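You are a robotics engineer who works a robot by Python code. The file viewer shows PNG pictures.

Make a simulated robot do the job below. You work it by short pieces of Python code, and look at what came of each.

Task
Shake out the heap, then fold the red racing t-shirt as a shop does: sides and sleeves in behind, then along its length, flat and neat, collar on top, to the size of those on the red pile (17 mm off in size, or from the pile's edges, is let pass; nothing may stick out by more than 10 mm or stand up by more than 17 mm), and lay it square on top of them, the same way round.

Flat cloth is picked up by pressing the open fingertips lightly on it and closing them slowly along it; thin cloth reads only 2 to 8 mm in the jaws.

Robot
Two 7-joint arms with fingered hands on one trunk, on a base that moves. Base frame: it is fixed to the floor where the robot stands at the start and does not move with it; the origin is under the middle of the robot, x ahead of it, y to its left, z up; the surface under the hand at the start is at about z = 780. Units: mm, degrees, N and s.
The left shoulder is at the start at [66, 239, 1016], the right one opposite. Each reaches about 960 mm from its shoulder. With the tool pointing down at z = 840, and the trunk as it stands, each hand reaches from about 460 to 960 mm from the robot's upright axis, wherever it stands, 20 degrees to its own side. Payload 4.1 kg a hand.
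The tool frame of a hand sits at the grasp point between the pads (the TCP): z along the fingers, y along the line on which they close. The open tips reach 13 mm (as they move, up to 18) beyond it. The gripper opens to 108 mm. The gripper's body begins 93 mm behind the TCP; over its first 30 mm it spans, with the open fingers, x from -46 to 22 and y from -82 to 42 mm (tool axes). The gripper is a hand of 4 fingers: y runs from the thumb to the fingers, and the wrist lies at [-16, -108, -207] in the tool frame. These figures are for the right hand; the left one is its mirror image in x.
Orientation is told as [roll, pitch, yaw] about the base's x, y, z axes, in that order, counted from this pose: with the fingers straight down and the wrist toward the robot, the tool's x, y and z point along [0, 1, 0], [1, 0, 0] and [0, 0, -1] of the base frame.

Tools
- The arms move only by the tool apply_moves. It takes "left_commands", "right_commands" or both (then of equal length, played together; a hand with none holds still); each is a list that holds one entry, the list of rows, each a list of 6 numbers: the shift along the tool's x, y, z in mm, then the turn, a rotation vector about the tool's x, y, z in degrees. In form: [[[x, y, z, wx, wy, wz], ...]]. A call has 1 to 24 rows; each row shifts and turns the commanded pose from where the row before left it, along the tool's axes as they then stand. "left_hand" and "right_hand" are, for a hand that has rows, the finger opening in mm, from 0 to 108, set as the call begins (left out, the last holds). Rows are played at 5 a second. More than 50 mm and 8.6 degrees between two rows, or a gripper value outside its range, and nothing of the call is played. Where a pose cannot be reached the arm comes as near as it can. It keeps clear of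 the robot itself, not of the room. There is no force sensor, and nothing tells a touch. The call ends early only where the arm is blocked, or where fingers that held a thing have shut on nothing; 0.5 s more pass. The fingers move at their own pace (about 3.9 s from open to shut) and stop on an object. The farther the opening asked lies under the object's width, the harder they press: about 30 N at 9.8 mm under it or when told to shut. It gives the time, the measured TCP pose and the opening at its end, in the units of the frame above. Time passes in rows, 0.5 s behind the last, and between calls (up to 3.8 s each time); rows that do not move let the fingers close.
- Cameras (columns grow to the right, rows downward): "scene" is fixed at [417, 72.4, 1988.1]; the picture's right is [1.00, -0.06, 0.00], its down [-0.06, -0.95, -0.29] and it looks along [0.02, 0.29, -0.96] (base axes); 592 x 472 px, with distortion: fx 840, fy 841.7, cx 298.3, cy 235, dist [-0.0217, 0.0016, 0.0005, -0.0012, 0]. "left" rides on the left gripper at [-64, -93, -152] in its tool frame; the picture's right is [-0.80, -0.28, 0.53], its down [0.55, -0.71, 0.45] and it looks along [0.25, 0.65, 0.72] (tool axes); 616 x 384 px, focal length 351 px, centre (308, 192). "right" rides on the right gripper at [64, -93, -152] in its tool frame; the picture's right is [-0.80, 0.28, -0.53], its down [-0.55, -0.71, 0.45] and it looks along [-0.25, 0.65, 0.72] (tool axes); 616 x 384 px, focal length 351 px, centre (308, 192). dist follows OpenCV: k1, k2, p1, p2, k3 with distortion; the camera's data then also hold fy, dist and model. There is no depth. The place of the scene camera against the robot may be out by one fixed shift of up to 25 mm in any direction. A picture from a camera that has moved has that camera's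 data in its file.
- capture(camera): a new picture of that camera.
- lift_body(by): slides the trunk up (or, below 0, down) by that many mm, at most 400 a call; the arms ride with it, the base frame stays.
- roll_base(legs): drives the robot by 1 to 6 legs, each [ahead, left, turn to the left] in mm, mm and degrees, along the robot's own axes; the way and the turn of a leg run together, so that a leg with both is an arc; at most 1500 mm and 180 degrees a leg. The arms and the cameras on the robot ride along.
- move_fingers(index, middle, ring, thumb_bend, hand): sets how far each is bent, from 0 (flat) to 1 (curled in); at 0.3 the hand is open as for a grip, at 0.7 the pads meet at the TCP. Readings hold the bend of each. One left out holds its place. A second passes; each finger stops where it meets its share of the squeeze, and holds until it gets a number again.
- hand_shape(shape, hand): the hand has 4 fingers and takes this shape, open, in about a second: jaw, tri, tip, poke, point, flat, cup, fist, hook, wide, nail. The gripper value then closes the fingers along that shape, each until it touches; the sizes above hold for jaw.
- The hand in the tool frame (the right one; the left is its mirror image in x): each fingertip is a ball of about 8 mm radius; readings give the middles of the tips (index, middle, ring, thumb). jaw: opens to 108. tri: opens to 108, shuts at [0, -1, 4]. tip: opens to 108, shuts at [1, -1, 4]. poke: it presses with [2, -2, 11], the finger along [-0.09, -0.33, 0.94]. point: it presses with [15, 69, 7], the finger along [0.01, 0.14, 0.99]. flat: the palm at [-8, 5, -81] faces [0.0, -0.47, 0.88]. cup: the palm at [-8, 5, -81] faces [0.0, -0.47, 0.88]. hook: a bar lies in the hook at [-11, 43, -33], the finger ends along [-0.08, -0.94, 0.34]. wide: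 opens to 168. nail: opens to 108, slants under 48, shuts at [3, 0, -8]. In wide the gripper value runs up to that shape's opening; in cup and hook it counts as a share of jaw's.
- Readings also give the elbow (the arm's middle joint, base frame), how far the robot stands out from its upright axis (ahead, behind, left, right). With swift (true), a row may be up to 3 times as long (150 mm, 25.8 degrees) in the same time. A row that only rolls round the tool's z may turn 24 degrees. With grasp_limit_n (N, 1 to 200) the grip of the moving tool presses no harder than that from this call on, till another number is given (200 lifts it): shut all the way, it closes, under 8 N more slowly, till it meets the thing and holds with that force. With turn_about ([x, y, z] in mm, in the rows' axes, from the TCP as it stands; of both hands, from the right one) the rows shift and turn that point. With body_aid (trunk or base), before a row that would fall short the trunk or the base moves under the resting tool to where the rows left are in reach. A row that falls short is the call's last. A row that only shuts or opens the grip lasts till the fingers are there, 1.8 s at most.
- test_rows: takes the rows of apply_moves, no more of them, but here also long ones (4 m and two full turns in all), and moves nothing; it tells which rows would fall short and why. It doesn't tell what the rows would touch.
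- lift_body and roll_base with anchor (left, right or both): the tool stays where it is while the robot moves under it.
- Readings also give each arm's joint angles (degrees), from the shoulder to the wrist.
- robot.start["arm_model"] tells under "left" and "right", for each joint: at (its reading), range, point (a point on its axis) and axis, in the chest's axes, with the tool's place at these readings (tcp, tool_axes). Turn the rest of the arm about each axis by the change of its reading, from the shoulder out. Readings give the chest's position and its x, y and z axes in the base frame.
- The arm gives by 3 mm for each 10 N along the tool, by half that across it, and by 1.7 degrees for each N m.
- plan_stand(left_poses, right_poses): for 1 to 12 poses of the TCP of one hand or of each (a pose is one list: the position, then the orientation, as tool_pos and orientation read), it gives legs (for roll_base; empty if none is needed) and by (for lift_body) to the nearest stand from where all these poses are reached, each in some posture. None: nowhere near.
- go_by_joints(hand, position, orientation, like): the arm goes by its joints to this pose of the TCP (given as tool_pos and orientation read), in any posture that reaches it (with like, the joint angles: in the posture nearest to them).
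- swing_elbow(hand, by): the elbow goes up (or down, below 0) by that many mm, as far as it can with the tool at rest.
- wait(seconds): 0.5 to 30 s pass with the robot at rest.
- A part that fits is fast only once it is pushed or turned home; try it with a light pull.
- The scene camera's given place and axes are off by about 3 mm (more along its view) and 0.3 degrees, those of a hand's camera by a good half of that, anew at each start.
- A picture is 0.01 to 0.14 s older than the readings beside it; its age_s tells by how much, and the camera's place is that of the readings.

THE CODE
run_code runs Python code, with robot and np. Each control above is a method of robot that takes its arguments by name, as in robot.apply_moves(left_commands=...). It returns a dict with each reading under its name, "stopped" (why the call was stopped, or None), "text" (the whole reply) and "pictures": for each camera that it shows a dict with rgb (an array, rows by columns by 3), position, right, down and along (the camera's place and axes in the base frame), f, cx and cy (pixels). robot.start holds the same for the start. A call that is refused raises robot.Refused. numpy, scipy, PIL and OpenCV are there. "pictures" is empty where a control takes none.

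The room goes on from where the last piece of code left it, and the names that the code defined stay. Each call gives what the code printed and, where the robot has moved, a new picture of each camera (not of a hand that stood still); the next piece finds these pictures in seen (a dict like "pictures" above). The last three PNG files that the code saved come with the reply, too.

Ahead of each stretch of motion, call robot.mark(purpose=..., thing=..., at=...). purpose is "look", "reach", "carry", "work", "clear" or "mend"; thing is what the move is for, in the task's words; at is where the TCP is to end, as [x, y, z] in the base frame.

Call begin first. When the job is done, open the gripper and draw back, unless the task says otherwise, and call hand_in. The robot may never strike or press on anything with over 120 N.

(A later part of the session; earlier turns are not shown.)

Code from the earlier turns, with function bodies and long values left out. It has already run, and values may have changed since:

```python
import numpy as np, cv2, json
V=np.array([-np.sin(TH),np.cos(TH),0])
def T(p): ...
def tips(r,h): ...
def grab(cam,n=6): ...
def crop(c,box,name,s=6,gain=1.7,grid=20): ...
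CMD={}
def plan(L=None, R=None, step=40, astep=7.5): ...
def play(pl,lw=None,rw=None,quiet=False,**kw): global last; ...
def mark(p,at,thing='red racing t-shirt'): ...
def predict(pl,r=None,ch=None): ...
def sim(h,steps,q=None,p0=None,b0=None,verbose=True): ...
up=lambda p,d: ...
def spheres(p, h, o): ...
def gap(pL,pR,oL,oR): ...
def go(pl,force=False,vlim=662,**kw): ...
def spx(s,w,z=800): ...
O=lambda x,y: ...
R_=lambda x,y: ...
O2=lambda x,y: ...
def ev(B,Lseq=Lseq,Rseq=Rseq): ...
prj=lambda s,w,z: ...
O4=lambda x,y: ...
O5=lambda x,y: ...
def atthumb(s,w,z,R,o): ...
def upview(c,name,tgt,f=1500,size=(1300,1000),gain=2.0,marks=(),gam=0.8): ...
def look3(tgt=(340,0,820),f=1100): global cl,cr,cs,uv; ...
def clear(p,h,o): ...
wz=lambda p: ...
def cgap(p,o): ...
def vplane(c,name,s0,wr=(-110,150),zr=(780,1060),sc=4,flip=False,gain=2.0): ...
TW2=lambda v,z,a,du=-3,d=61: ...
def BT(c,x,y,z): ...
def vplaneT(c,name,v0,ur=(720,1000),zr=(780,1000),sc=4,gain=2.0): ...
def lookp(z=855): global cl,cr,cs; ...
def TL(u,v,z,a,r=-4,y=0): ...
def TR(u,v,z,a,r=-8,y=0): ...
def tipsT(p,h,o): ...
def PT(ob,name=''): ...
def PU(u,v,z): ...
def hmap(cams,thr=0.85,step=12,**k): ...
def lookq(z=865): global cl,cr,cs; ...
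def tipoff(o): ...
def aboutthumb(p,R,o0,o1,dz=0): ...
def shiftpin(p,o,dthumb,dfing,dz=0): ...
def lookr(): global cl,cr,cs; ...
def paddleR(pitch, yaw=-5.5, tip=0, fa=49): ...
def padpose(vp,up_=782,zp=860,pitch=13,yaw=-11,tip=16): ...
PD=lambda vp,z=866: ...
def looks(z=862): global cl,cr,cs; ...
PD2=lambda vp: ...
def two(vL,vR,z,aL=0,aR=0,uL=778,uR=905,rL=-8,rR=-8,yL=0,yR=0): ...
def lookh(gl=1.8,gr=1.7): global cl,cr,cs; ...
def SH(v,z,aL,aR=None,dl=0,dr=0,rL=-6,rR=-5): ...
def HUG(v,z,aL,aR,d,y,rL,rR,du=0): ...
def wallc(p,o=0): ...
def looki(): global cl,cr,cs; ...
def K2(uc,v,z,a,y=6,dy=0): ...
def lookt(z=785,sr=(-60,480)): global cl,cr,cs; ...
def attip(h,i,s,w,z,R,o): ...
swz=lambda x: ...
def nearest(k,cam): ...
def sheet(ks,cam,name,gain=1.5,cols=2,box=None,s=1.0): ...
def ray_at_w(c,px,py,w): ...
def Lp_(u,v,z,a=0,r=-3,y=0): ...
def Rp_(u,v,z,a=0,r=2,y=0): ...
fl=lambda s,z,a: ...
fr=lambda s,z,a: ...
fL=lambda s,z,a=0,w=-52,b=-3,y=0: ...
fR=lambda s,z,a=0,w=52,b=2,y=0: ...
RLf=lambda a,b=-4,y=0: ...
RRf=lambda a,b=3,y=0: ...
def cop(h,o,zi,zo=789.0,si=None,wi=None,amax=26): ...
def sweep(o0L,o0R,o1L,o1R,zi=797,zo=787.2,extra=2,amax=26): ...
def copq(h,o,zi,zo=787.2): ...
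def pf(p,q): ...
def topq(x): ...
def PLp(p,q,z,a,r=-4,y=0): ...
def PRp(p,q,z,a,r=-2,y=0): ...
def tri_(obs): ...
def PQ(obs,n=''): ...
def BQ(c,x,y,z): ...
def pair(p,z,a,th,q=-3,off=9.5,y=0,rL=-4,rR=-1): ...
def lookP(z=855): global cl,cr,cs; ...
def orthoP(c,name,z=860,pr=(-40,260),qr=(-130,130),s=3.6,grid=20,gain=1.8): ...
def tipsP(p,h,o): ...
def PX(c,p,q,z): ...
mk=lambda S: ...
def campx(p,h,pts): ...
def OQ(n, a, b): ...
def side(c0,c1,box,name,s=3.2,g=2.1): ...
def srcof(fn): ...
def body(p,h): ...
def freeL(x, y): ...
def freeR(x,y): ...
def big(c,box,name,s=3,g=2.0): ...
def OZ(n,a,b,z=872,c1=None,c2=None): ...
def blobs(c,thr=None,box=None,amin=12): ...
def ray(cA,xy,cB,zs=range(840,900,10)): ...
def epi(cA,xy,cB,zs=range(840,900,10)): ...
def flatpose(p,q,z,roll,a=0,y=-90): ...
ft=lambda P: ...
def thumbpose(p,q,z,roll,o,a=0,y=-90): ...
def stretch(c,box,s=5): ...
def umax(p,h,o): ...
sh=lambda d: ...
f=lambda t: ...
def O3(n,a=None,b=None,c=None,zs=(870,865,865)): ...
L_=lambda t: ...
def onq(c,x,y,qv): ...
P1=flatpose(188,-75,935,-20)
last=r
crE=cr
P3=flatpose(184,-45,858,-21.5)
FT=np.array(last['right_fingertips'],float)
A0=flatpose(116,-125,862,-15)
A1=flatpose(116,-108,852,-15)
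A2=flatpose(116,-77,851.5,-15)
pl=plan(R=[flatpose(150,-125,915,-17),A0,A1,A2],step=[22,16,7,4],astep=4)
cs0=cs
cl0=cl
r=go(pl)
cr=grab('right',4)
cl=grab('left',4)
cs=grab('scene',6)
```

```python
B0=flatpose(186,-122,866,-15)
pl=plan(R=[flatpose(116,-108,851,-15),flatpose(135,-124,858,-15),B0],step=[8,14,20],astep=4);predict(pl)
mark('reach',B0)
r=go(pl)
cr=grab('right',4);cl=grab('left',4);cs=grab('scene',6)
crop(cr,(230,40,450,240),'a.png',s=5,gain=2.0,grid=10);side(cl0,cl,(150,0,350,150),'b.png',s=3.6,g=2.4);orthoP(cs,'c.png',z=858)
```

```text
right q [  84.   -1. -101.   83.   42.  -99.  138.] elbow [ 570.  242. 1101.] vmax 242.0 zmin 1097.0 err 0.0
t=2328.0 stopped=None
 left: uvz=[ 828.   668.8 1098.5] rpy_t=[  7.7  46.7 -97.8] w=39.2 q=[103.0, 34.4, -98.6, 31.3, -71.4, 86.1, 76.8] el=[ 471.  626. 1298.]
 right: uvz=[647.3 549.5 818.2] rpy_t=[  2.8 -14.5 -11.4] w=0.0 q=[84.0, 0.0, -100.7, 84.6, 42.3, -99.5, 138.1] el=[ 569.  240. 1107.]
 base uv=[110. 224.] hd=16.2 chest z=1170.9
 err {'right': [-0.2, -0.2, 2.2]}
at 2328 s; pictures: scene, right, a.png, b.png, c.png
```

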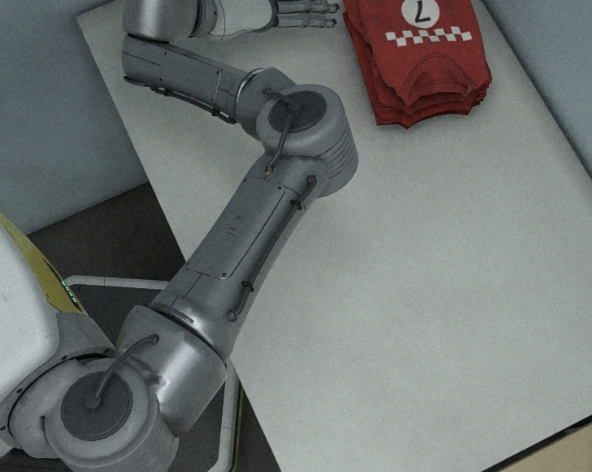

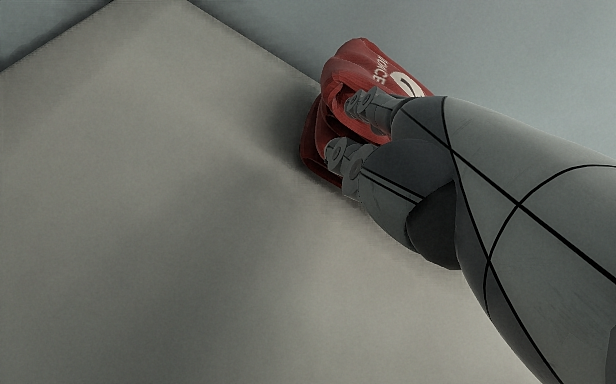

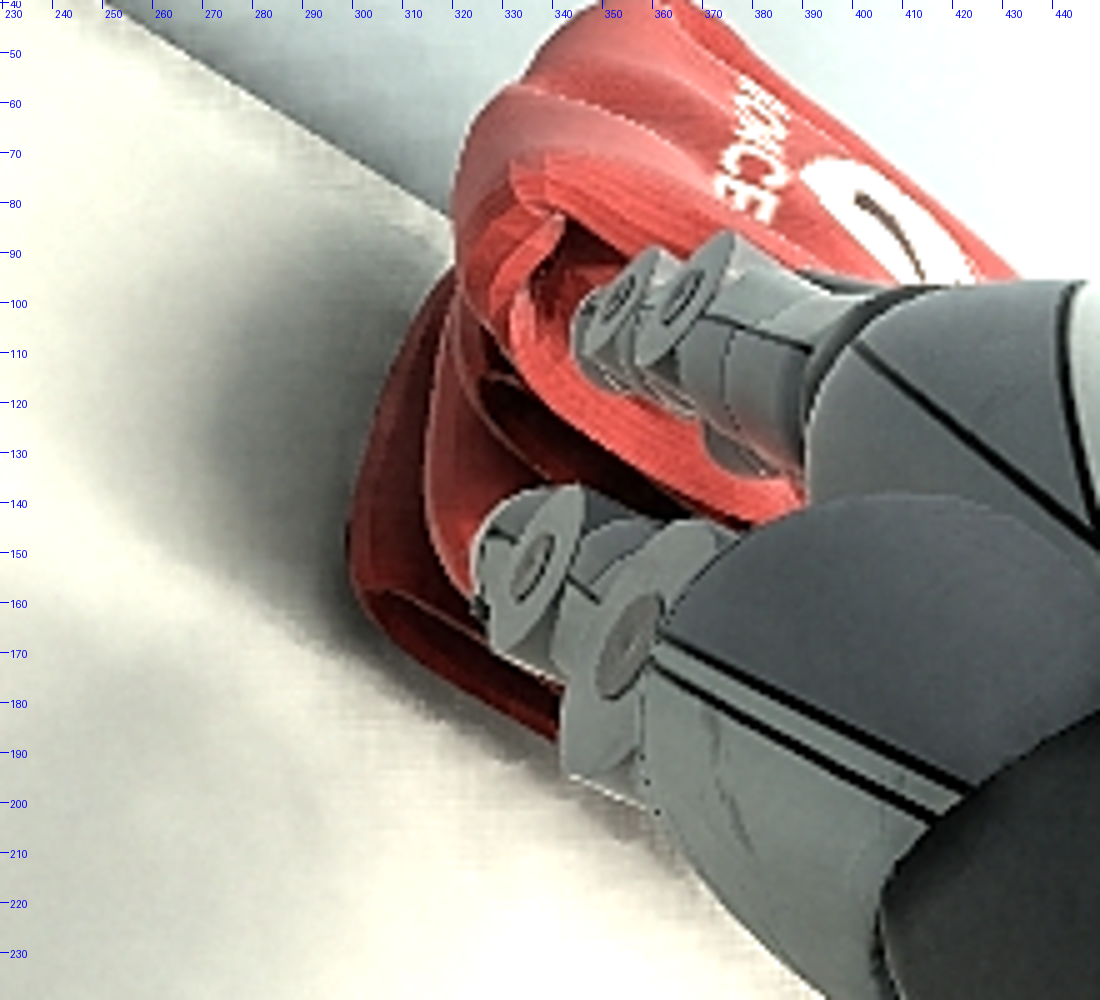

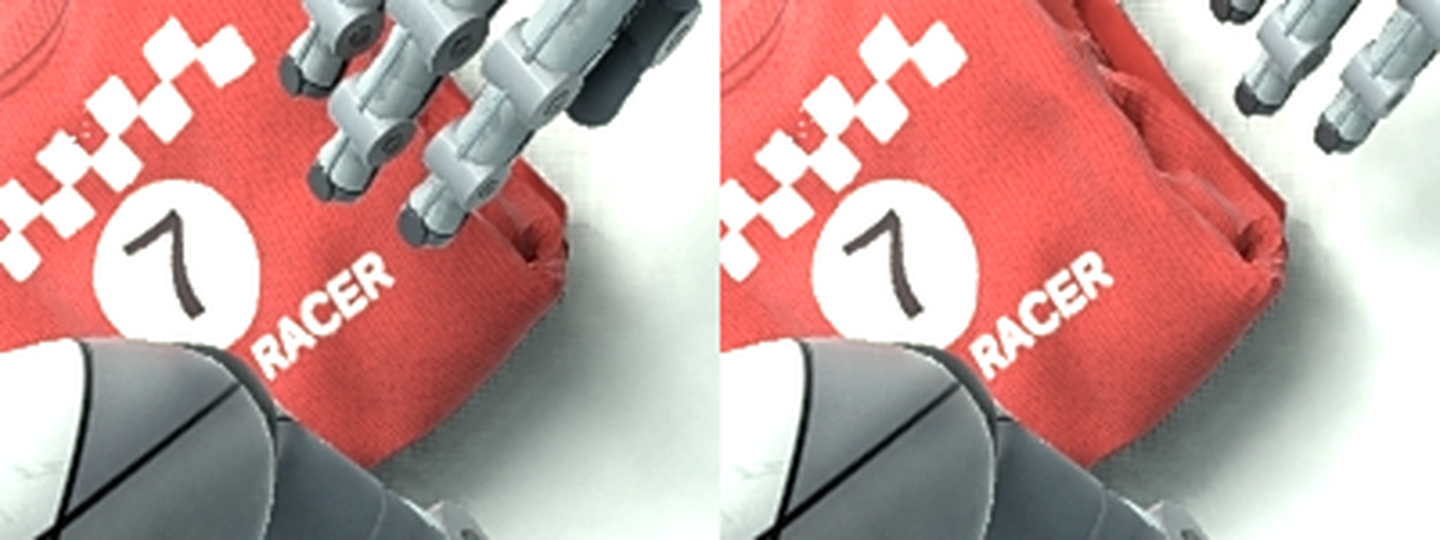

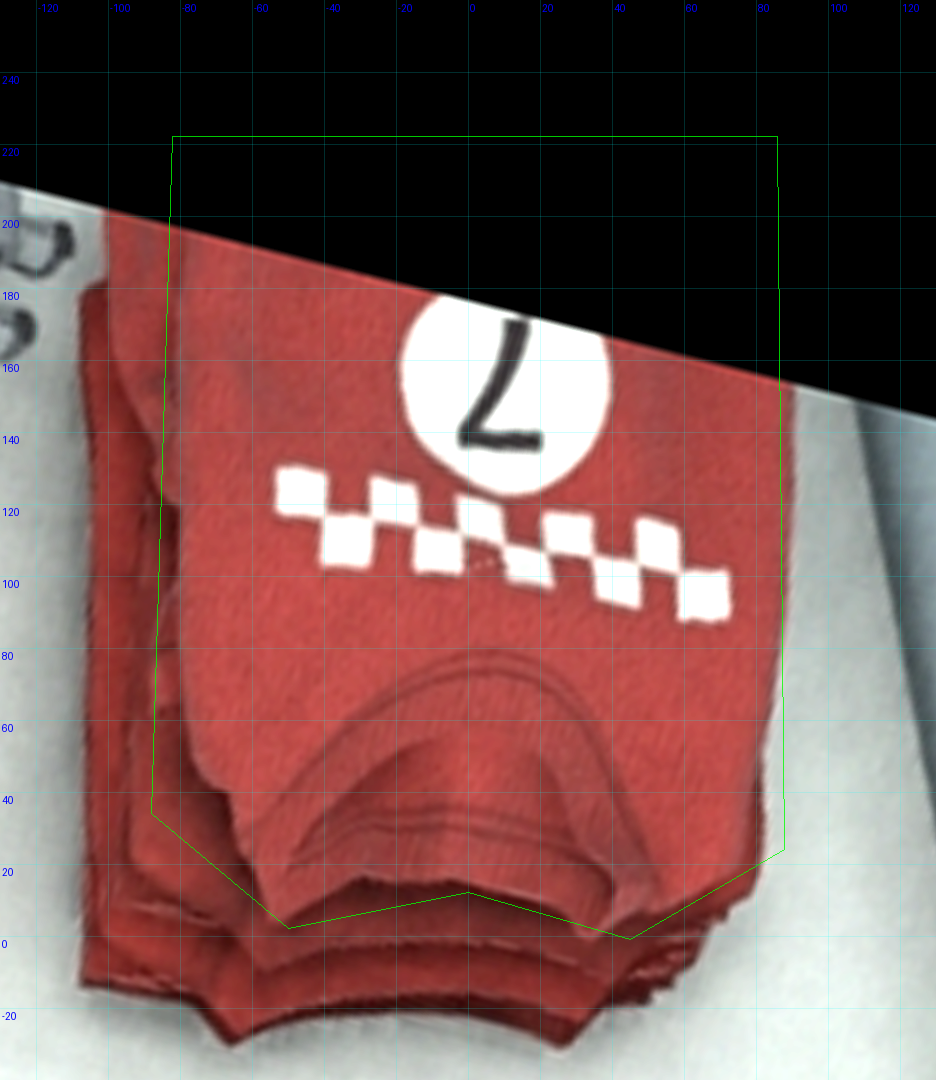

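```python
for xy in ((333,112),(340,120),(360,134),(380,144)): print('rim low',onq(cr,*xy,-96))
for xy in ((325,114),(335,115),(350,126)): print('pile edge',onq(cr,*xy,-82),onq(cr,*xy,-86))
for xy in ((345,117),(360,122),(385,135)): print('rim top',onq(cr,*xy,-90))
```

```text
rim low (np.float64(212.5), -96, np.float64(846.5))
rim low (np.float64(204.0), -96, np.float64(844.0))
rim low (np.float64(184.4), -96, np.float64(844.5))
rim low (np.float64(165.9), -96, np.float64(847.0))
pile edge (np.float64(214.3), -82, np.float64(835.5)) (np.float64(214.9), -86, np.float64(837.0))
pile edge (np.float64(207.3), -82, np.float64(840.0)) (np.float64(208.0), -86, np.float64(841.5))
pile edge (np.float64(191.4), -82, np.float64(839.5)) (np.float64(192.4), -86, np.float64(841.0))
rim top (np.float64(201.3), -90, np.float64(846.5))
rim top (np.float64(189.0), -90, np.float64(850.0))
rim top (np.float64(166.1), -90, np.float64(853.5))
at 2328 s; pictures: none, as the robot has not moved
```

```python
B1=flatpose(183,-110,849.5,-17);B2=flatpose(183,-76,849.8,-17)
print(ft(B2),body(B2,'right'))
mark('work',B2)
cs0=cs;cl0=cl
r=go(plan(R=[B1,B2],step=[7,4],astep=4),quiet=True)
print([topq(x) for x in tips(r,'right')])
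cr=grab('right',4);cl=grab('left',4);cs=grab('scene',6)
crop(cr,(230,20,450,240),'a.png',s=4.6,gain=2.0,grid=10);side(cl0,cl,(150,0,350,150),'b.png',s=3.6,g=2.4);side(cs0,cs,(340,0,510,140),'c.png',s=4.2,g=1.7)
```

```text
[[207, -87, 853], [183, -76, 850], [159, -86, 850], [208, -137, 841]] {'wrist': [170, -342, 962], 'cam': [252, -313, 919], 'palm': [184, -198, 875]}
[[206.6, -87.8, 855.0], [182.8, -76.6, 852.1], [158.6, -86.6, 852.1], [207.7, -137.1, 843.1]]
at 2331 s; pictures: scene, right, a.png, b.png, c.png
```

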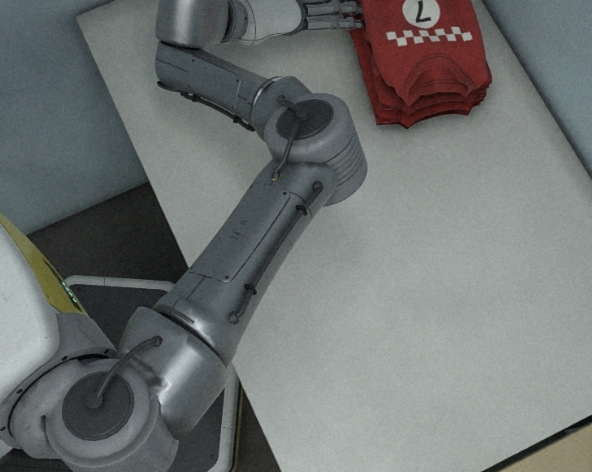

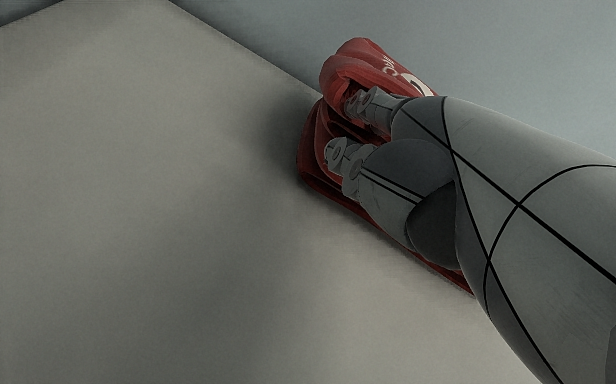

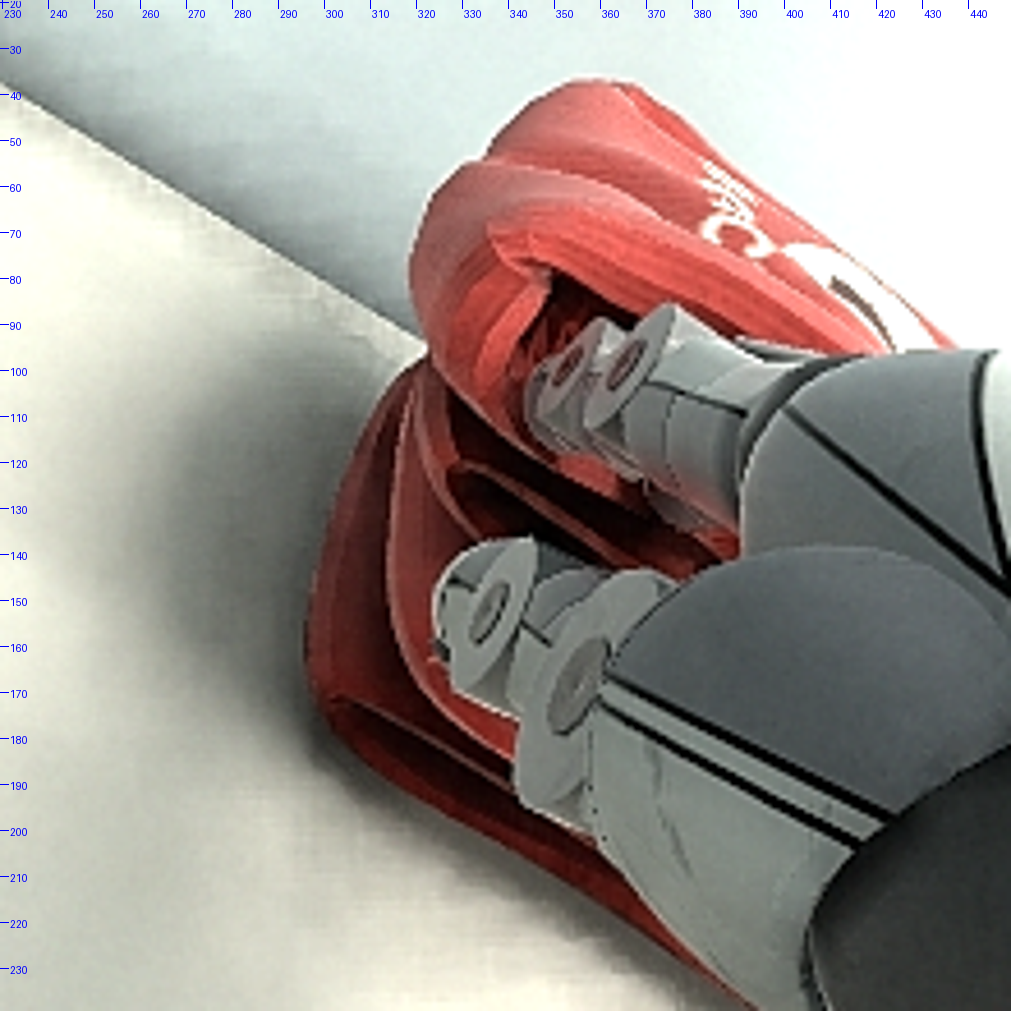

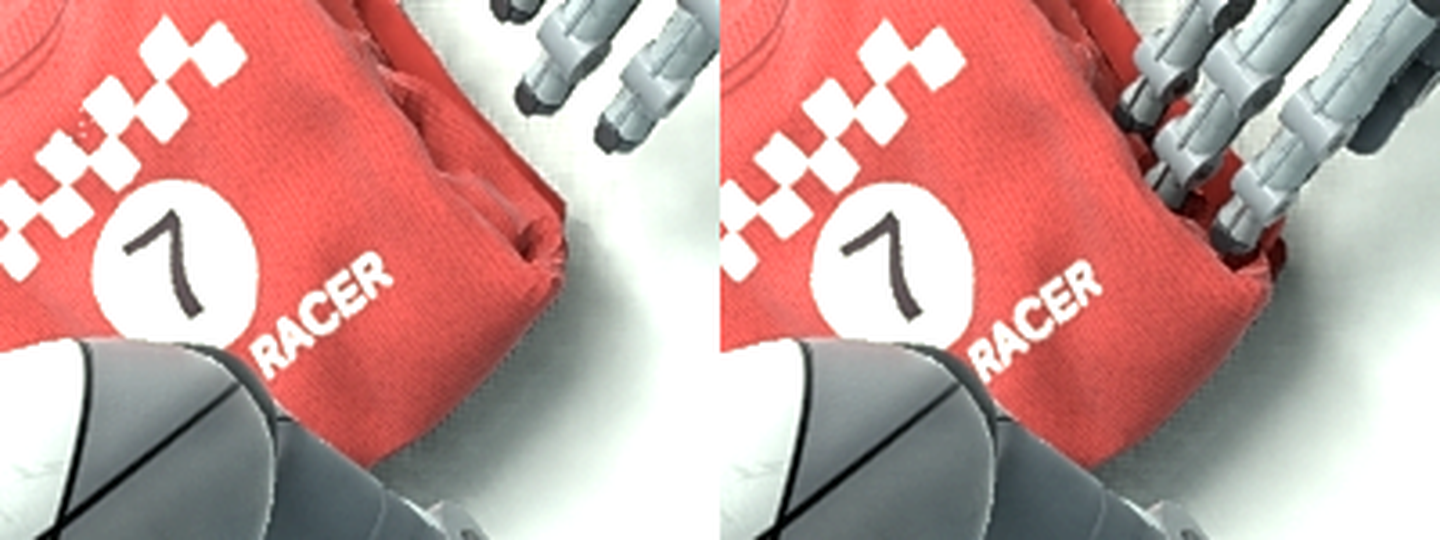

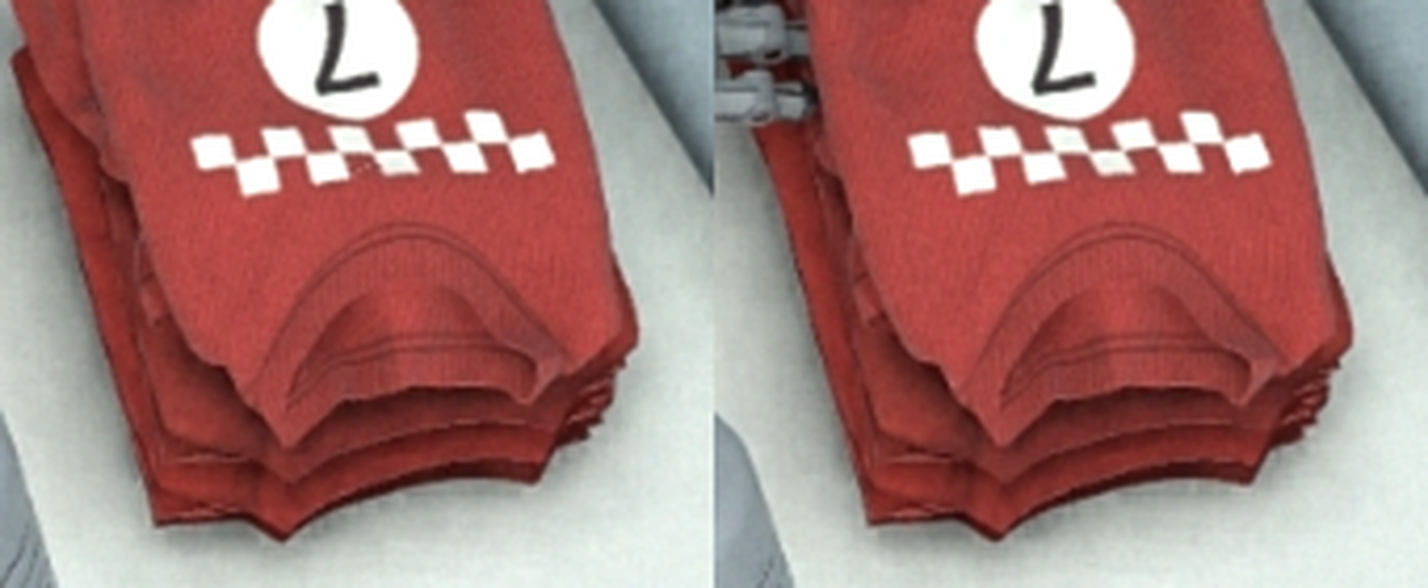

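```python
B3=flatpose(140,-135,930,-16)
mark('clear',B3)
pl=plan(R=[flatpose(183,-82,854,-17),flatpose(183,-108,860,-17),flatpose(170,-128,885,-16),B3],step=[3,7,14,20],astep=4)
r=go(pl)
cr=grab('right',4);cl=grab('left',4);cs=grab('scene',6);crF=cr
crop(cr,(190,40,420,260),'a.png',s=4.8,gain=2.0,grid=10);orthoP(cl,'b.png',z=855,gain=2.4);orthoP(cs,'c.png',z=855)
```

```text
t=2334.1 stopped=None
 left: uvz=[ 827.7  669.1 1098.5] rpy_t=[  7.7  46.6 -97.8] w=39.2 q=[103.1, 34.4, -98.5, 31.1, -71.4, 86.3, 76.6] el=[ 470.  625. 1296.]
 right: uvz=[626.2 506.7 879.8] rpy_t=[  3.4 -15.6 -11.4] w=0.0 q=[88.9, 7.7, -97.6, 102.2, 46.1, -108.0, 143.6] el=[ 596.  211. 1151.]
 base uv=[110. 224.] hd=16.2 chest z=1168.8
 err {'right': [-0.6, -0.3, 1.5]}
at 2334 s; pictures: scene, right, a.png, b.png, c.png
```

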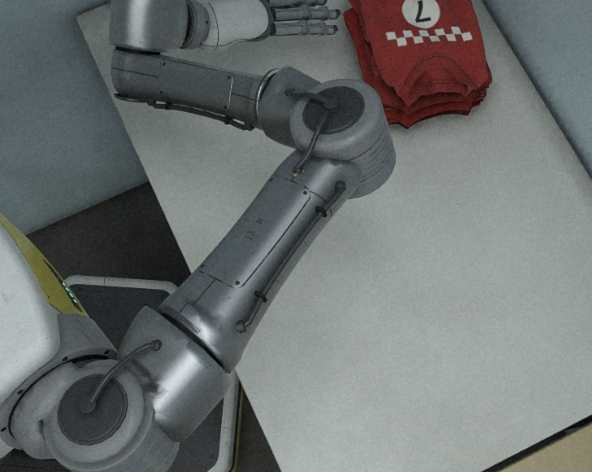

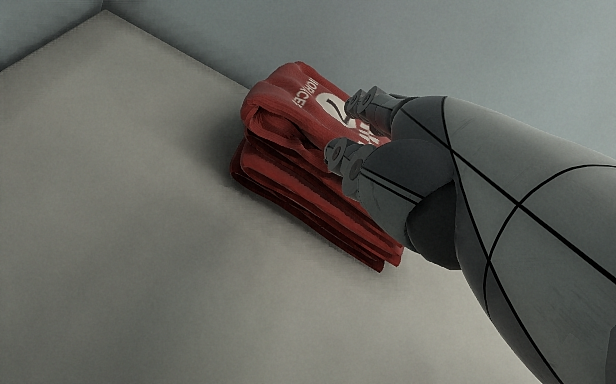

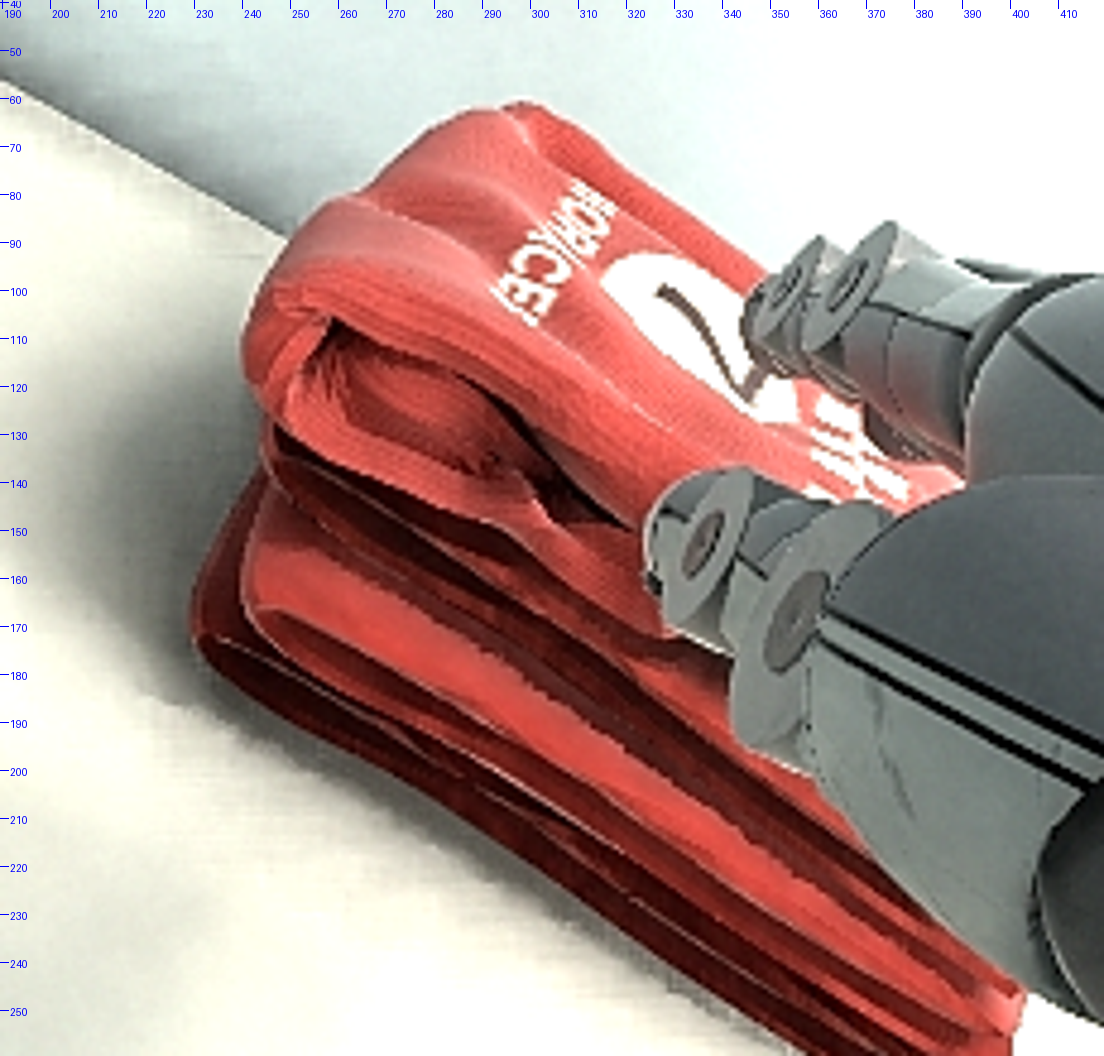

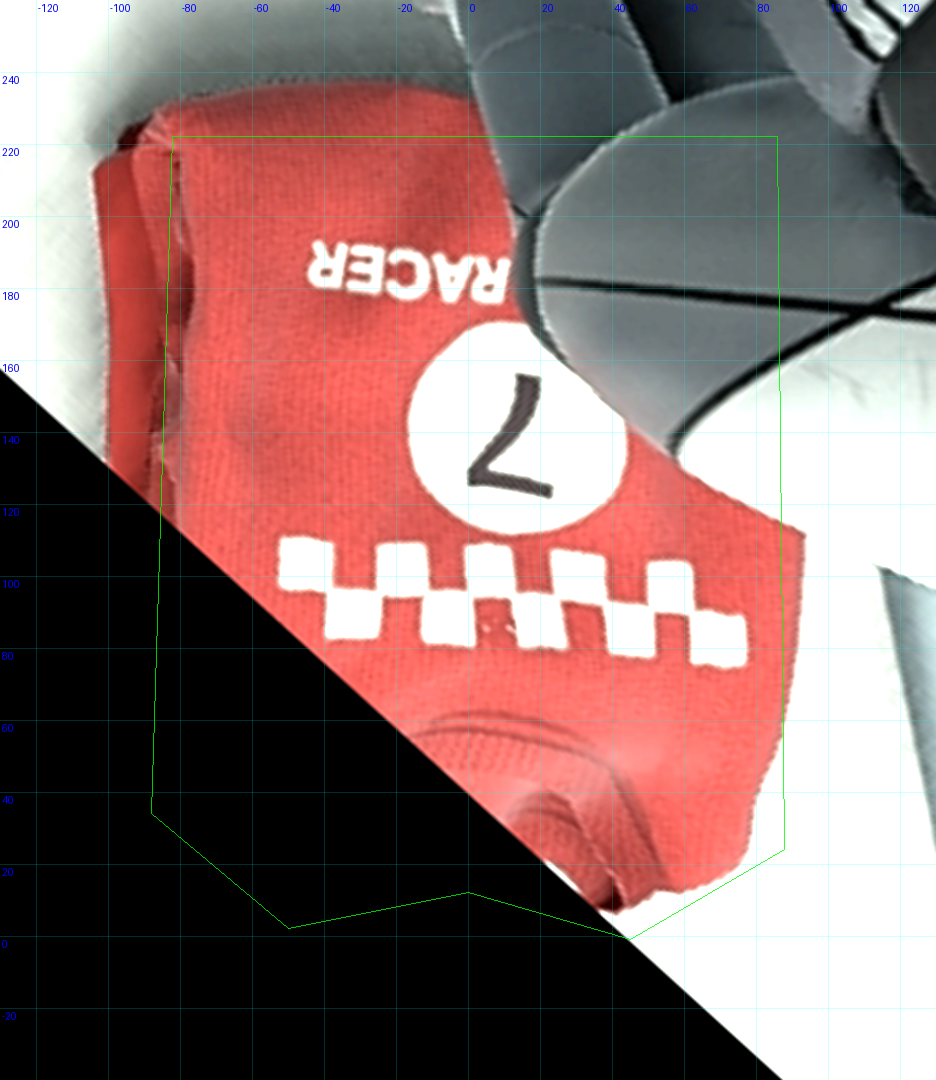

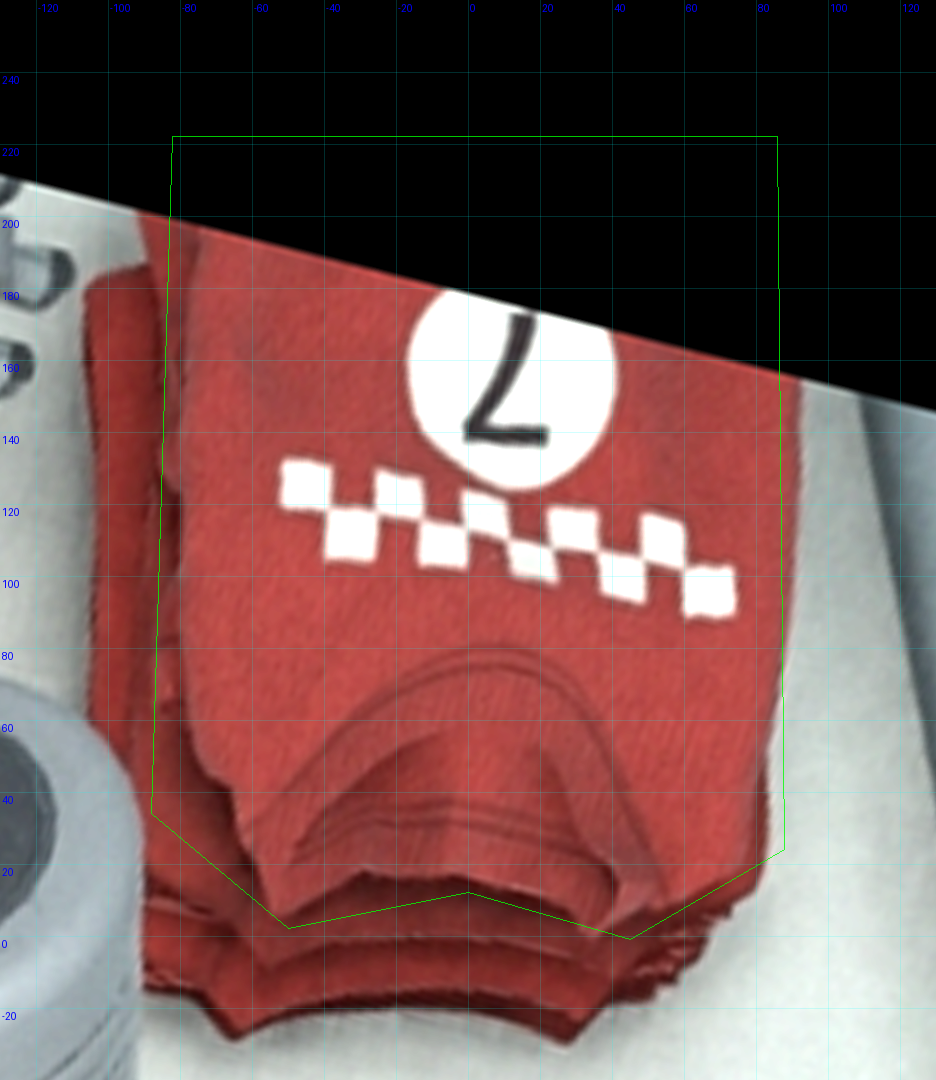

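```python
L_=lambda t:PX(cl,*f(t),855)
PQ([(cl,*L_((312,243))),(cr,292,100)],'R top');PQ([(cl,*L_((528,377))),(cr,327.5,100)],'7f');PQ([(cl,*L_((470,484))),(cr,344,122)],'7c');PQ([(cl,*L_((181,152))),(cr,258,105.5)],'crease')
for xy in ((255,95),(265,93),(280,100),(295,108),(310,117),(325,127)): print(xy,onq(cr,*xy,-68),onq(cr,*xy,-76))
for xy in ((262,80),(275,84),(287,93)): print('ridge1',xy,[onq(cr,*xy,q) for q in (-35,-25)])
for xy in ((275,72),(289,63),(298,60)): print('far',xy,[onq(cr,*xy,q) for q in (25,50,85)])
crop(cl,(150,0,330,135),'b.png',s=6,gain=2.4,grid=10)
```

```text
R top [196.7, -48.6, 875.2] [[-1.0, -0.9], [-1.4, -0.4]]
7f [161.8, 8.0, 876.1] [[-0.8, -0.8], [-1.1, -0.3]]
7c [133.2, -5.8, 871.7] [[0.1, 0.2], [0.2, 0.1]]
crease [219.5, -81.7, 866.6] [[-0.6, -0.5], [-0.9, -0.3]]
(255, 95) (np.float64(226.2), -68, np.float64(867.5)) (np.float64(225.7), -76, np.float64(871.0))
(265, 93) (np.float64(219.5), -68, np.float64(874.5)) (np.float64(219.2), -76, np.float64(878.0))
(280, 100) (np.float64(205.1), -68, np.float64(877.0)) (np.float64(205.2), -76, np.float64(880.5))
(295, 108) (np.float64(189.9), -68, np.float64(878.5)) (np.float64(190.5), -76, np.float64(882.0))
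(310, 117) (np.float64(174.1), -68, np.float64(879.5)) (np.float64(175.0), -76, np.float64(883.0))
(325, 127) (np.float64(157.5), -68, np.float64(880.0)) (np.float64(158.7), -76, np.float64(883.0))
ridge1 (262, 80) [(np.float64(229.5), -35, np.float64(870.0)), (np.float64(230.1), -25, np.float64(866.0))]
ridge1 (275, 84) [(np.float64(216.9), -35, np.float64(874.0)), (np.float64(217.2), -25, np.float64(870.0))]
ridge1 (287, 93) [(np.float64(202.6), -35, np.float64(873.5)), (np.float64(202.4), -25, np.float64(869.5))]
far (275, 72) [(np.float64(225.3), 25, np.float64(862.5)), (np.float64(226.3), 50, np.float64(853.5)), (np.float64(227.8), 85, np.float64(841.0))]
far (289, 63) [(np.float64(217.3), 25, np.float64(880.0)), (np.float64(217.8), 50, np.float64(872.0)), (np.float64(218.6), 85, np.float64(861.0))]
far (298, 60) [(np.float64(210.7), 25, np.float64(888.5)), (np.float64(210.8), 50, np.float64(881.0)), (np.float64(211.0), 85, np.float64(871.0))]
at 2334 s; pictures: b.png
```

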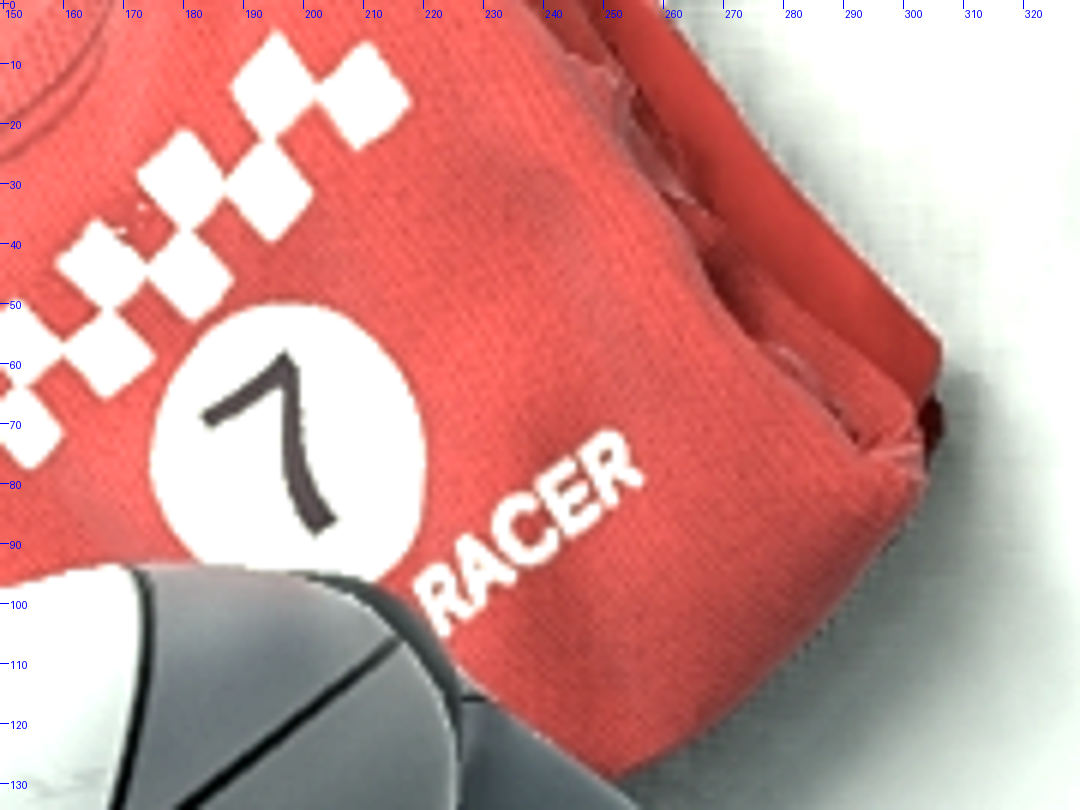

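```python
Pa=flatpose(160,-52,862,-22);Pb=flatpose(176,12,860,-9)
print(ft(Pa),ft(Pb),gap(CMD['left'],up(Pb,40),40,108))
mark('work',Pa)
pl=plan(R=[flatpose(152,-75,915,-20),flatpose(160,-54,890,-22),flatpose(160,-53,876,-22),Pa,Pa,Pa,flatpose(160,-53,884,-22),flatpose(166,-35,908,-16)],step=[22,16,8,4,4,4,8,16],astep=4);predict(pl)
r=go(pl,quiet=True)
mark('work',Pb)
Bv=flatpose(140,-100,945,-14)
pl=plan(R=[flatpose(176,11,897,-9),flatpose(176,12,876,-9),Pb,Pb,Pb],step=[18,10,4,4,4],astep=4);predict(pl)
r=go(pl,quiet=True);print([topq(x) for x in tips(r,'right')],r['right_fingertips'])
mark('clear',B3)
r=go(plan(R=[flatpose(176,12,886,-9),flatpose(170,-15,920,-10),B3],step=[8,18,28],astep=4))
cr=grab('right',4);cl=grab('left',4);cs=grab('scene',6)
side(crF,cr,(220,45,400,190),'a.png',s=4.2,g=2.0);orthoP(cl,'b.png',z=855,gain=2.4);orthoP(cs,'c.png',z=855)
```

```text
[[184, -63, 864], [160, -52, 862], [136, -62, 861], [185, -112, 848]] [[200, 1, 864], [176, 12, 860], [152, 2, 862], [201, -49, 859]] (118, 3, 27)
right q [  88.    9. -102.   86.   43.  -93.  134.] elbow [ 604.  200. 1146.] vmax 215.0 zmin 1105.0 err 0.0
right q [  85.    8. -101.   74.   47.  -82.  125.] elbow [ 602.  199. 1125.] vmax 199.0 zmin 1125.0 err 0.0
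[[197.2, 0.4, 865.9], [174.7, 12.3, 861.6], [150.1, 1.5, 864.8], [201.0, -49.0, 864.3]] [[11.8, 103.8, -26.4], [-10.8, 115.0, -20.9], [-35.3, 105.1, -26.5], [15.4, 54.7, -32.6]]
t=2345.1 stopped=None
 left: uvz=[ 827.5  669.3 1098.8] rpy_t=[  7.7  46.6 -97.7] w=39.2 q=[103.0, 34.4, -98.6, 31.3, -71.4, 86.1, 76.8] el=[ 471.  626. 1298.]
 right: uvz=[625.9 505.7 879.8] rpy_t=[  3.4 -16.  -11.7] w=0.0 q=[89.6, 7.5, -98.7, 102.3, 46.7, -107.5, 144.8] el=[ 596.  212. 1157.]
 base uv=[110. 224.] hd=16.2 chest z=1170.9
 err {'right': [-0.9, -1.3, 1.5]}
at 2345 s; pictures: scene, a.png, b.png, c.png
```

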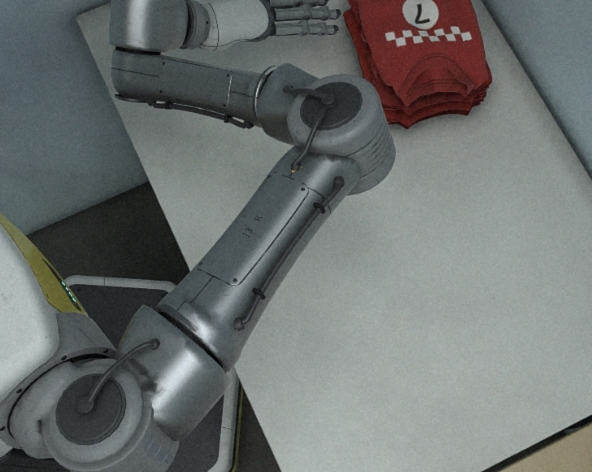

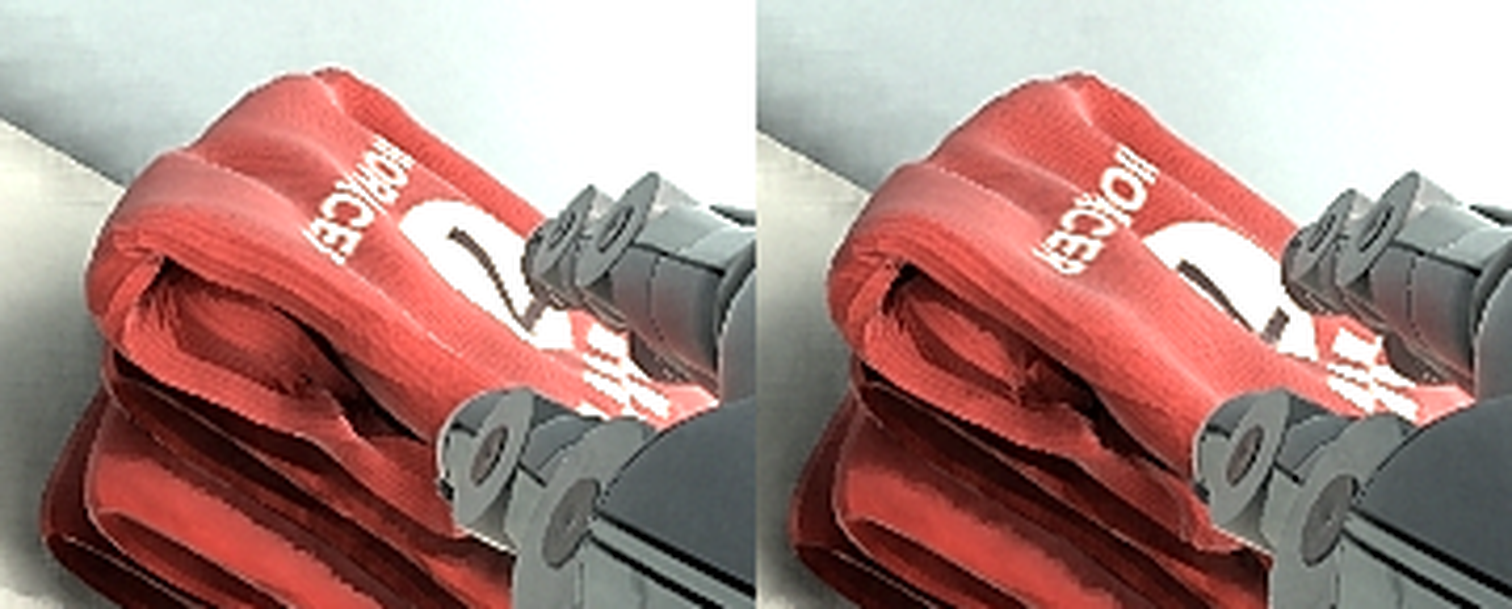

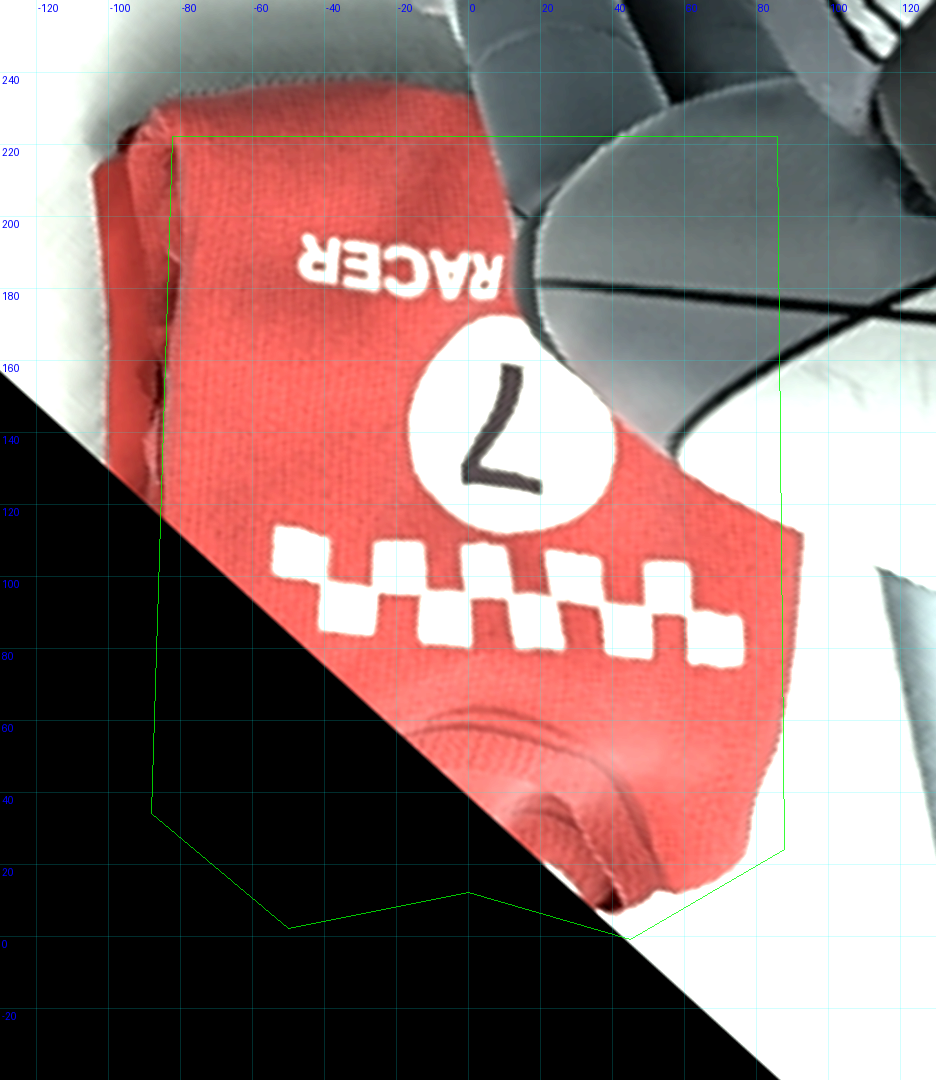

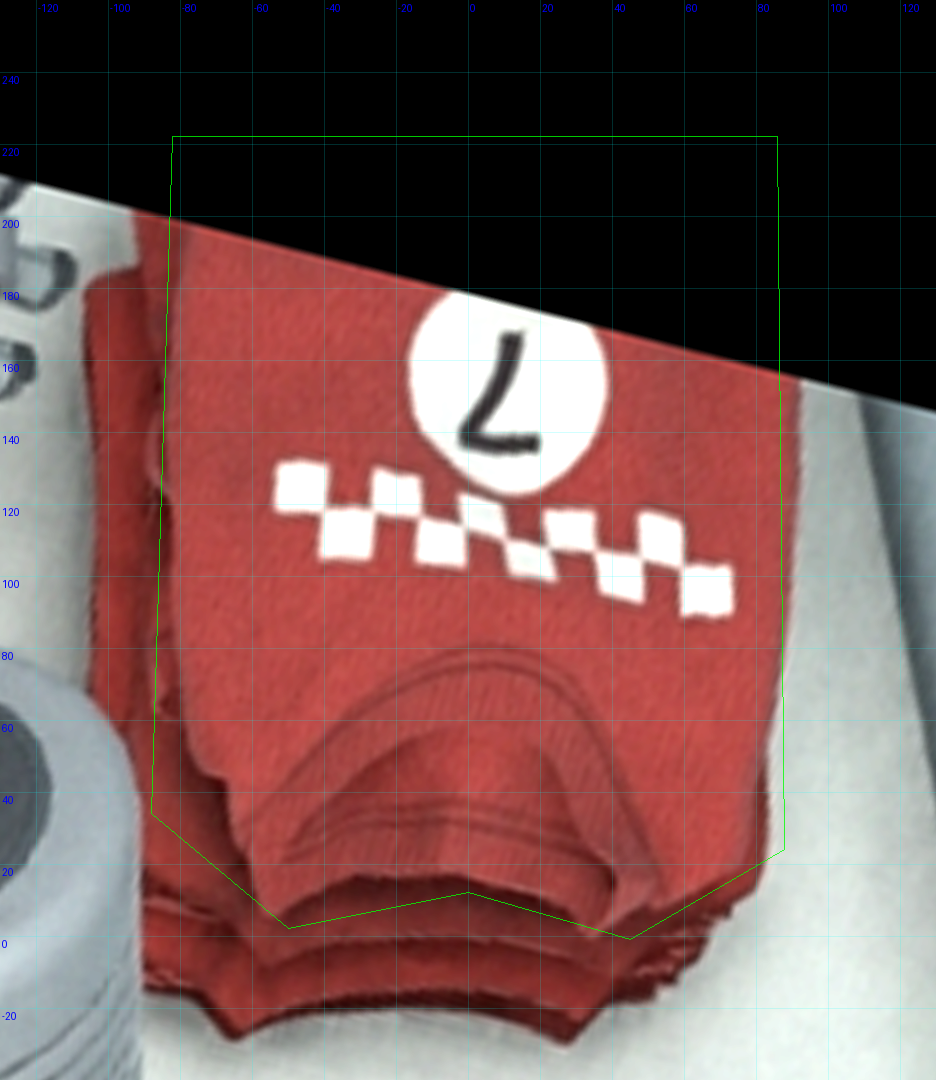

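```python
def vmaxh(p,h,o=108):
    A,rr=spheres(p,h,o);return round(float((A@V+rr).max()))
C0=flatpose(284,-60,905,-20,0,-86);C1=flatpose(276,2,851,-23,0,-88);C2=flatpose(260,2,851,-23,0,-88)
for P in (C0,C1,C2): print(ft(P),body(P,'right'),vmaxh(P,'right'),gap(CMD['left'],P,40,108))
sim('right',[(C0,None),(C1,None),(C2,None)])
print(campx(C0,'right',[(230,-90,860),(236,-30,855),(222,85,860),(222,0,830),(215,85,790)]))
pl=plan(R=[flatpose(225,-115,925,-18,0,-88),C0],step=28,astep=5)
mark('reach',C1)
r=go(pl)
cr=grab('right',4);cl=grab('left',4);crG=cr
big(cr,(0,0,616,384),'a.png',s=2.2)
```

```text
[[307, -73, 907], [284, -60, 905], [259, -68, 905], [305, -122, 892]] {'wrist': [254, -331, 1003], 'cam': [338, -304, 960], 'palm': [277, -183, 923]} 725 (137, 0, 5)
[[299, -10, 853], [276, 2, 851], [252, -7, 850], [299, -58, 836]] {'wrist': [253, -274, 935], 'cam': [337, -243, 895], 'palm': [273, -122, 863]} 712 (163, 0, 27)
[[283, -10, 853], [260, 2, 851], [236, -7, 850], [283, -58, 836]] {'wrist': [237, -274, 935], 'cam': [321, -243, 895], 'palm': [257, -122, 863]} 697 (167, 1, 27)
  r [730. 626. 846.] q [  89.  -11. -107.   53.   46.  -81.  124.] el [ 518.  303. 1117.] vmax 303 marg 12 err 0.0
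  r [793. 611. 787.] q [  82.  -23. -137.   23.   68.  -62.  120.] el [ 459.  326. 1053.] vmax 326 marg 0 err 0.8
  r [790. 595. 787.] q [  89.  -16. -135.   41.   64.  -65.  131.] el [ 498.  316. 1099.] vmax 316 marg 7 err 0.0
[(397, 231), (383, 191), (391, 148), (376, 202), (358, 193)]
t=2347.6 stopped=None
 left: uvz=[ 828.1  669.1 1098.4] rpy_t=[  7.7  46.6 -97.8] w=39.2 q=[103.0, 34.4, -98.6, 31.5, -71.4, 86.0, 76.9] el=[ 471.  626. 1298.]
 right: uvz=[729.6 626.1 846.9] rpy_t=[  2.5 -19.7  -7.8] w=0.0 q=[89.4, -10.5, -105.7, 54.9, 45.7, -83.0, 124.4] el=[ 522.  299. 1120.]
 base uv=[110. 224.] hd=16.2 chest z=1171.6
 err {'right': [-0.3, -0.2, 1.2]}
at 2348 s; pictures: scene, right, a.png
```

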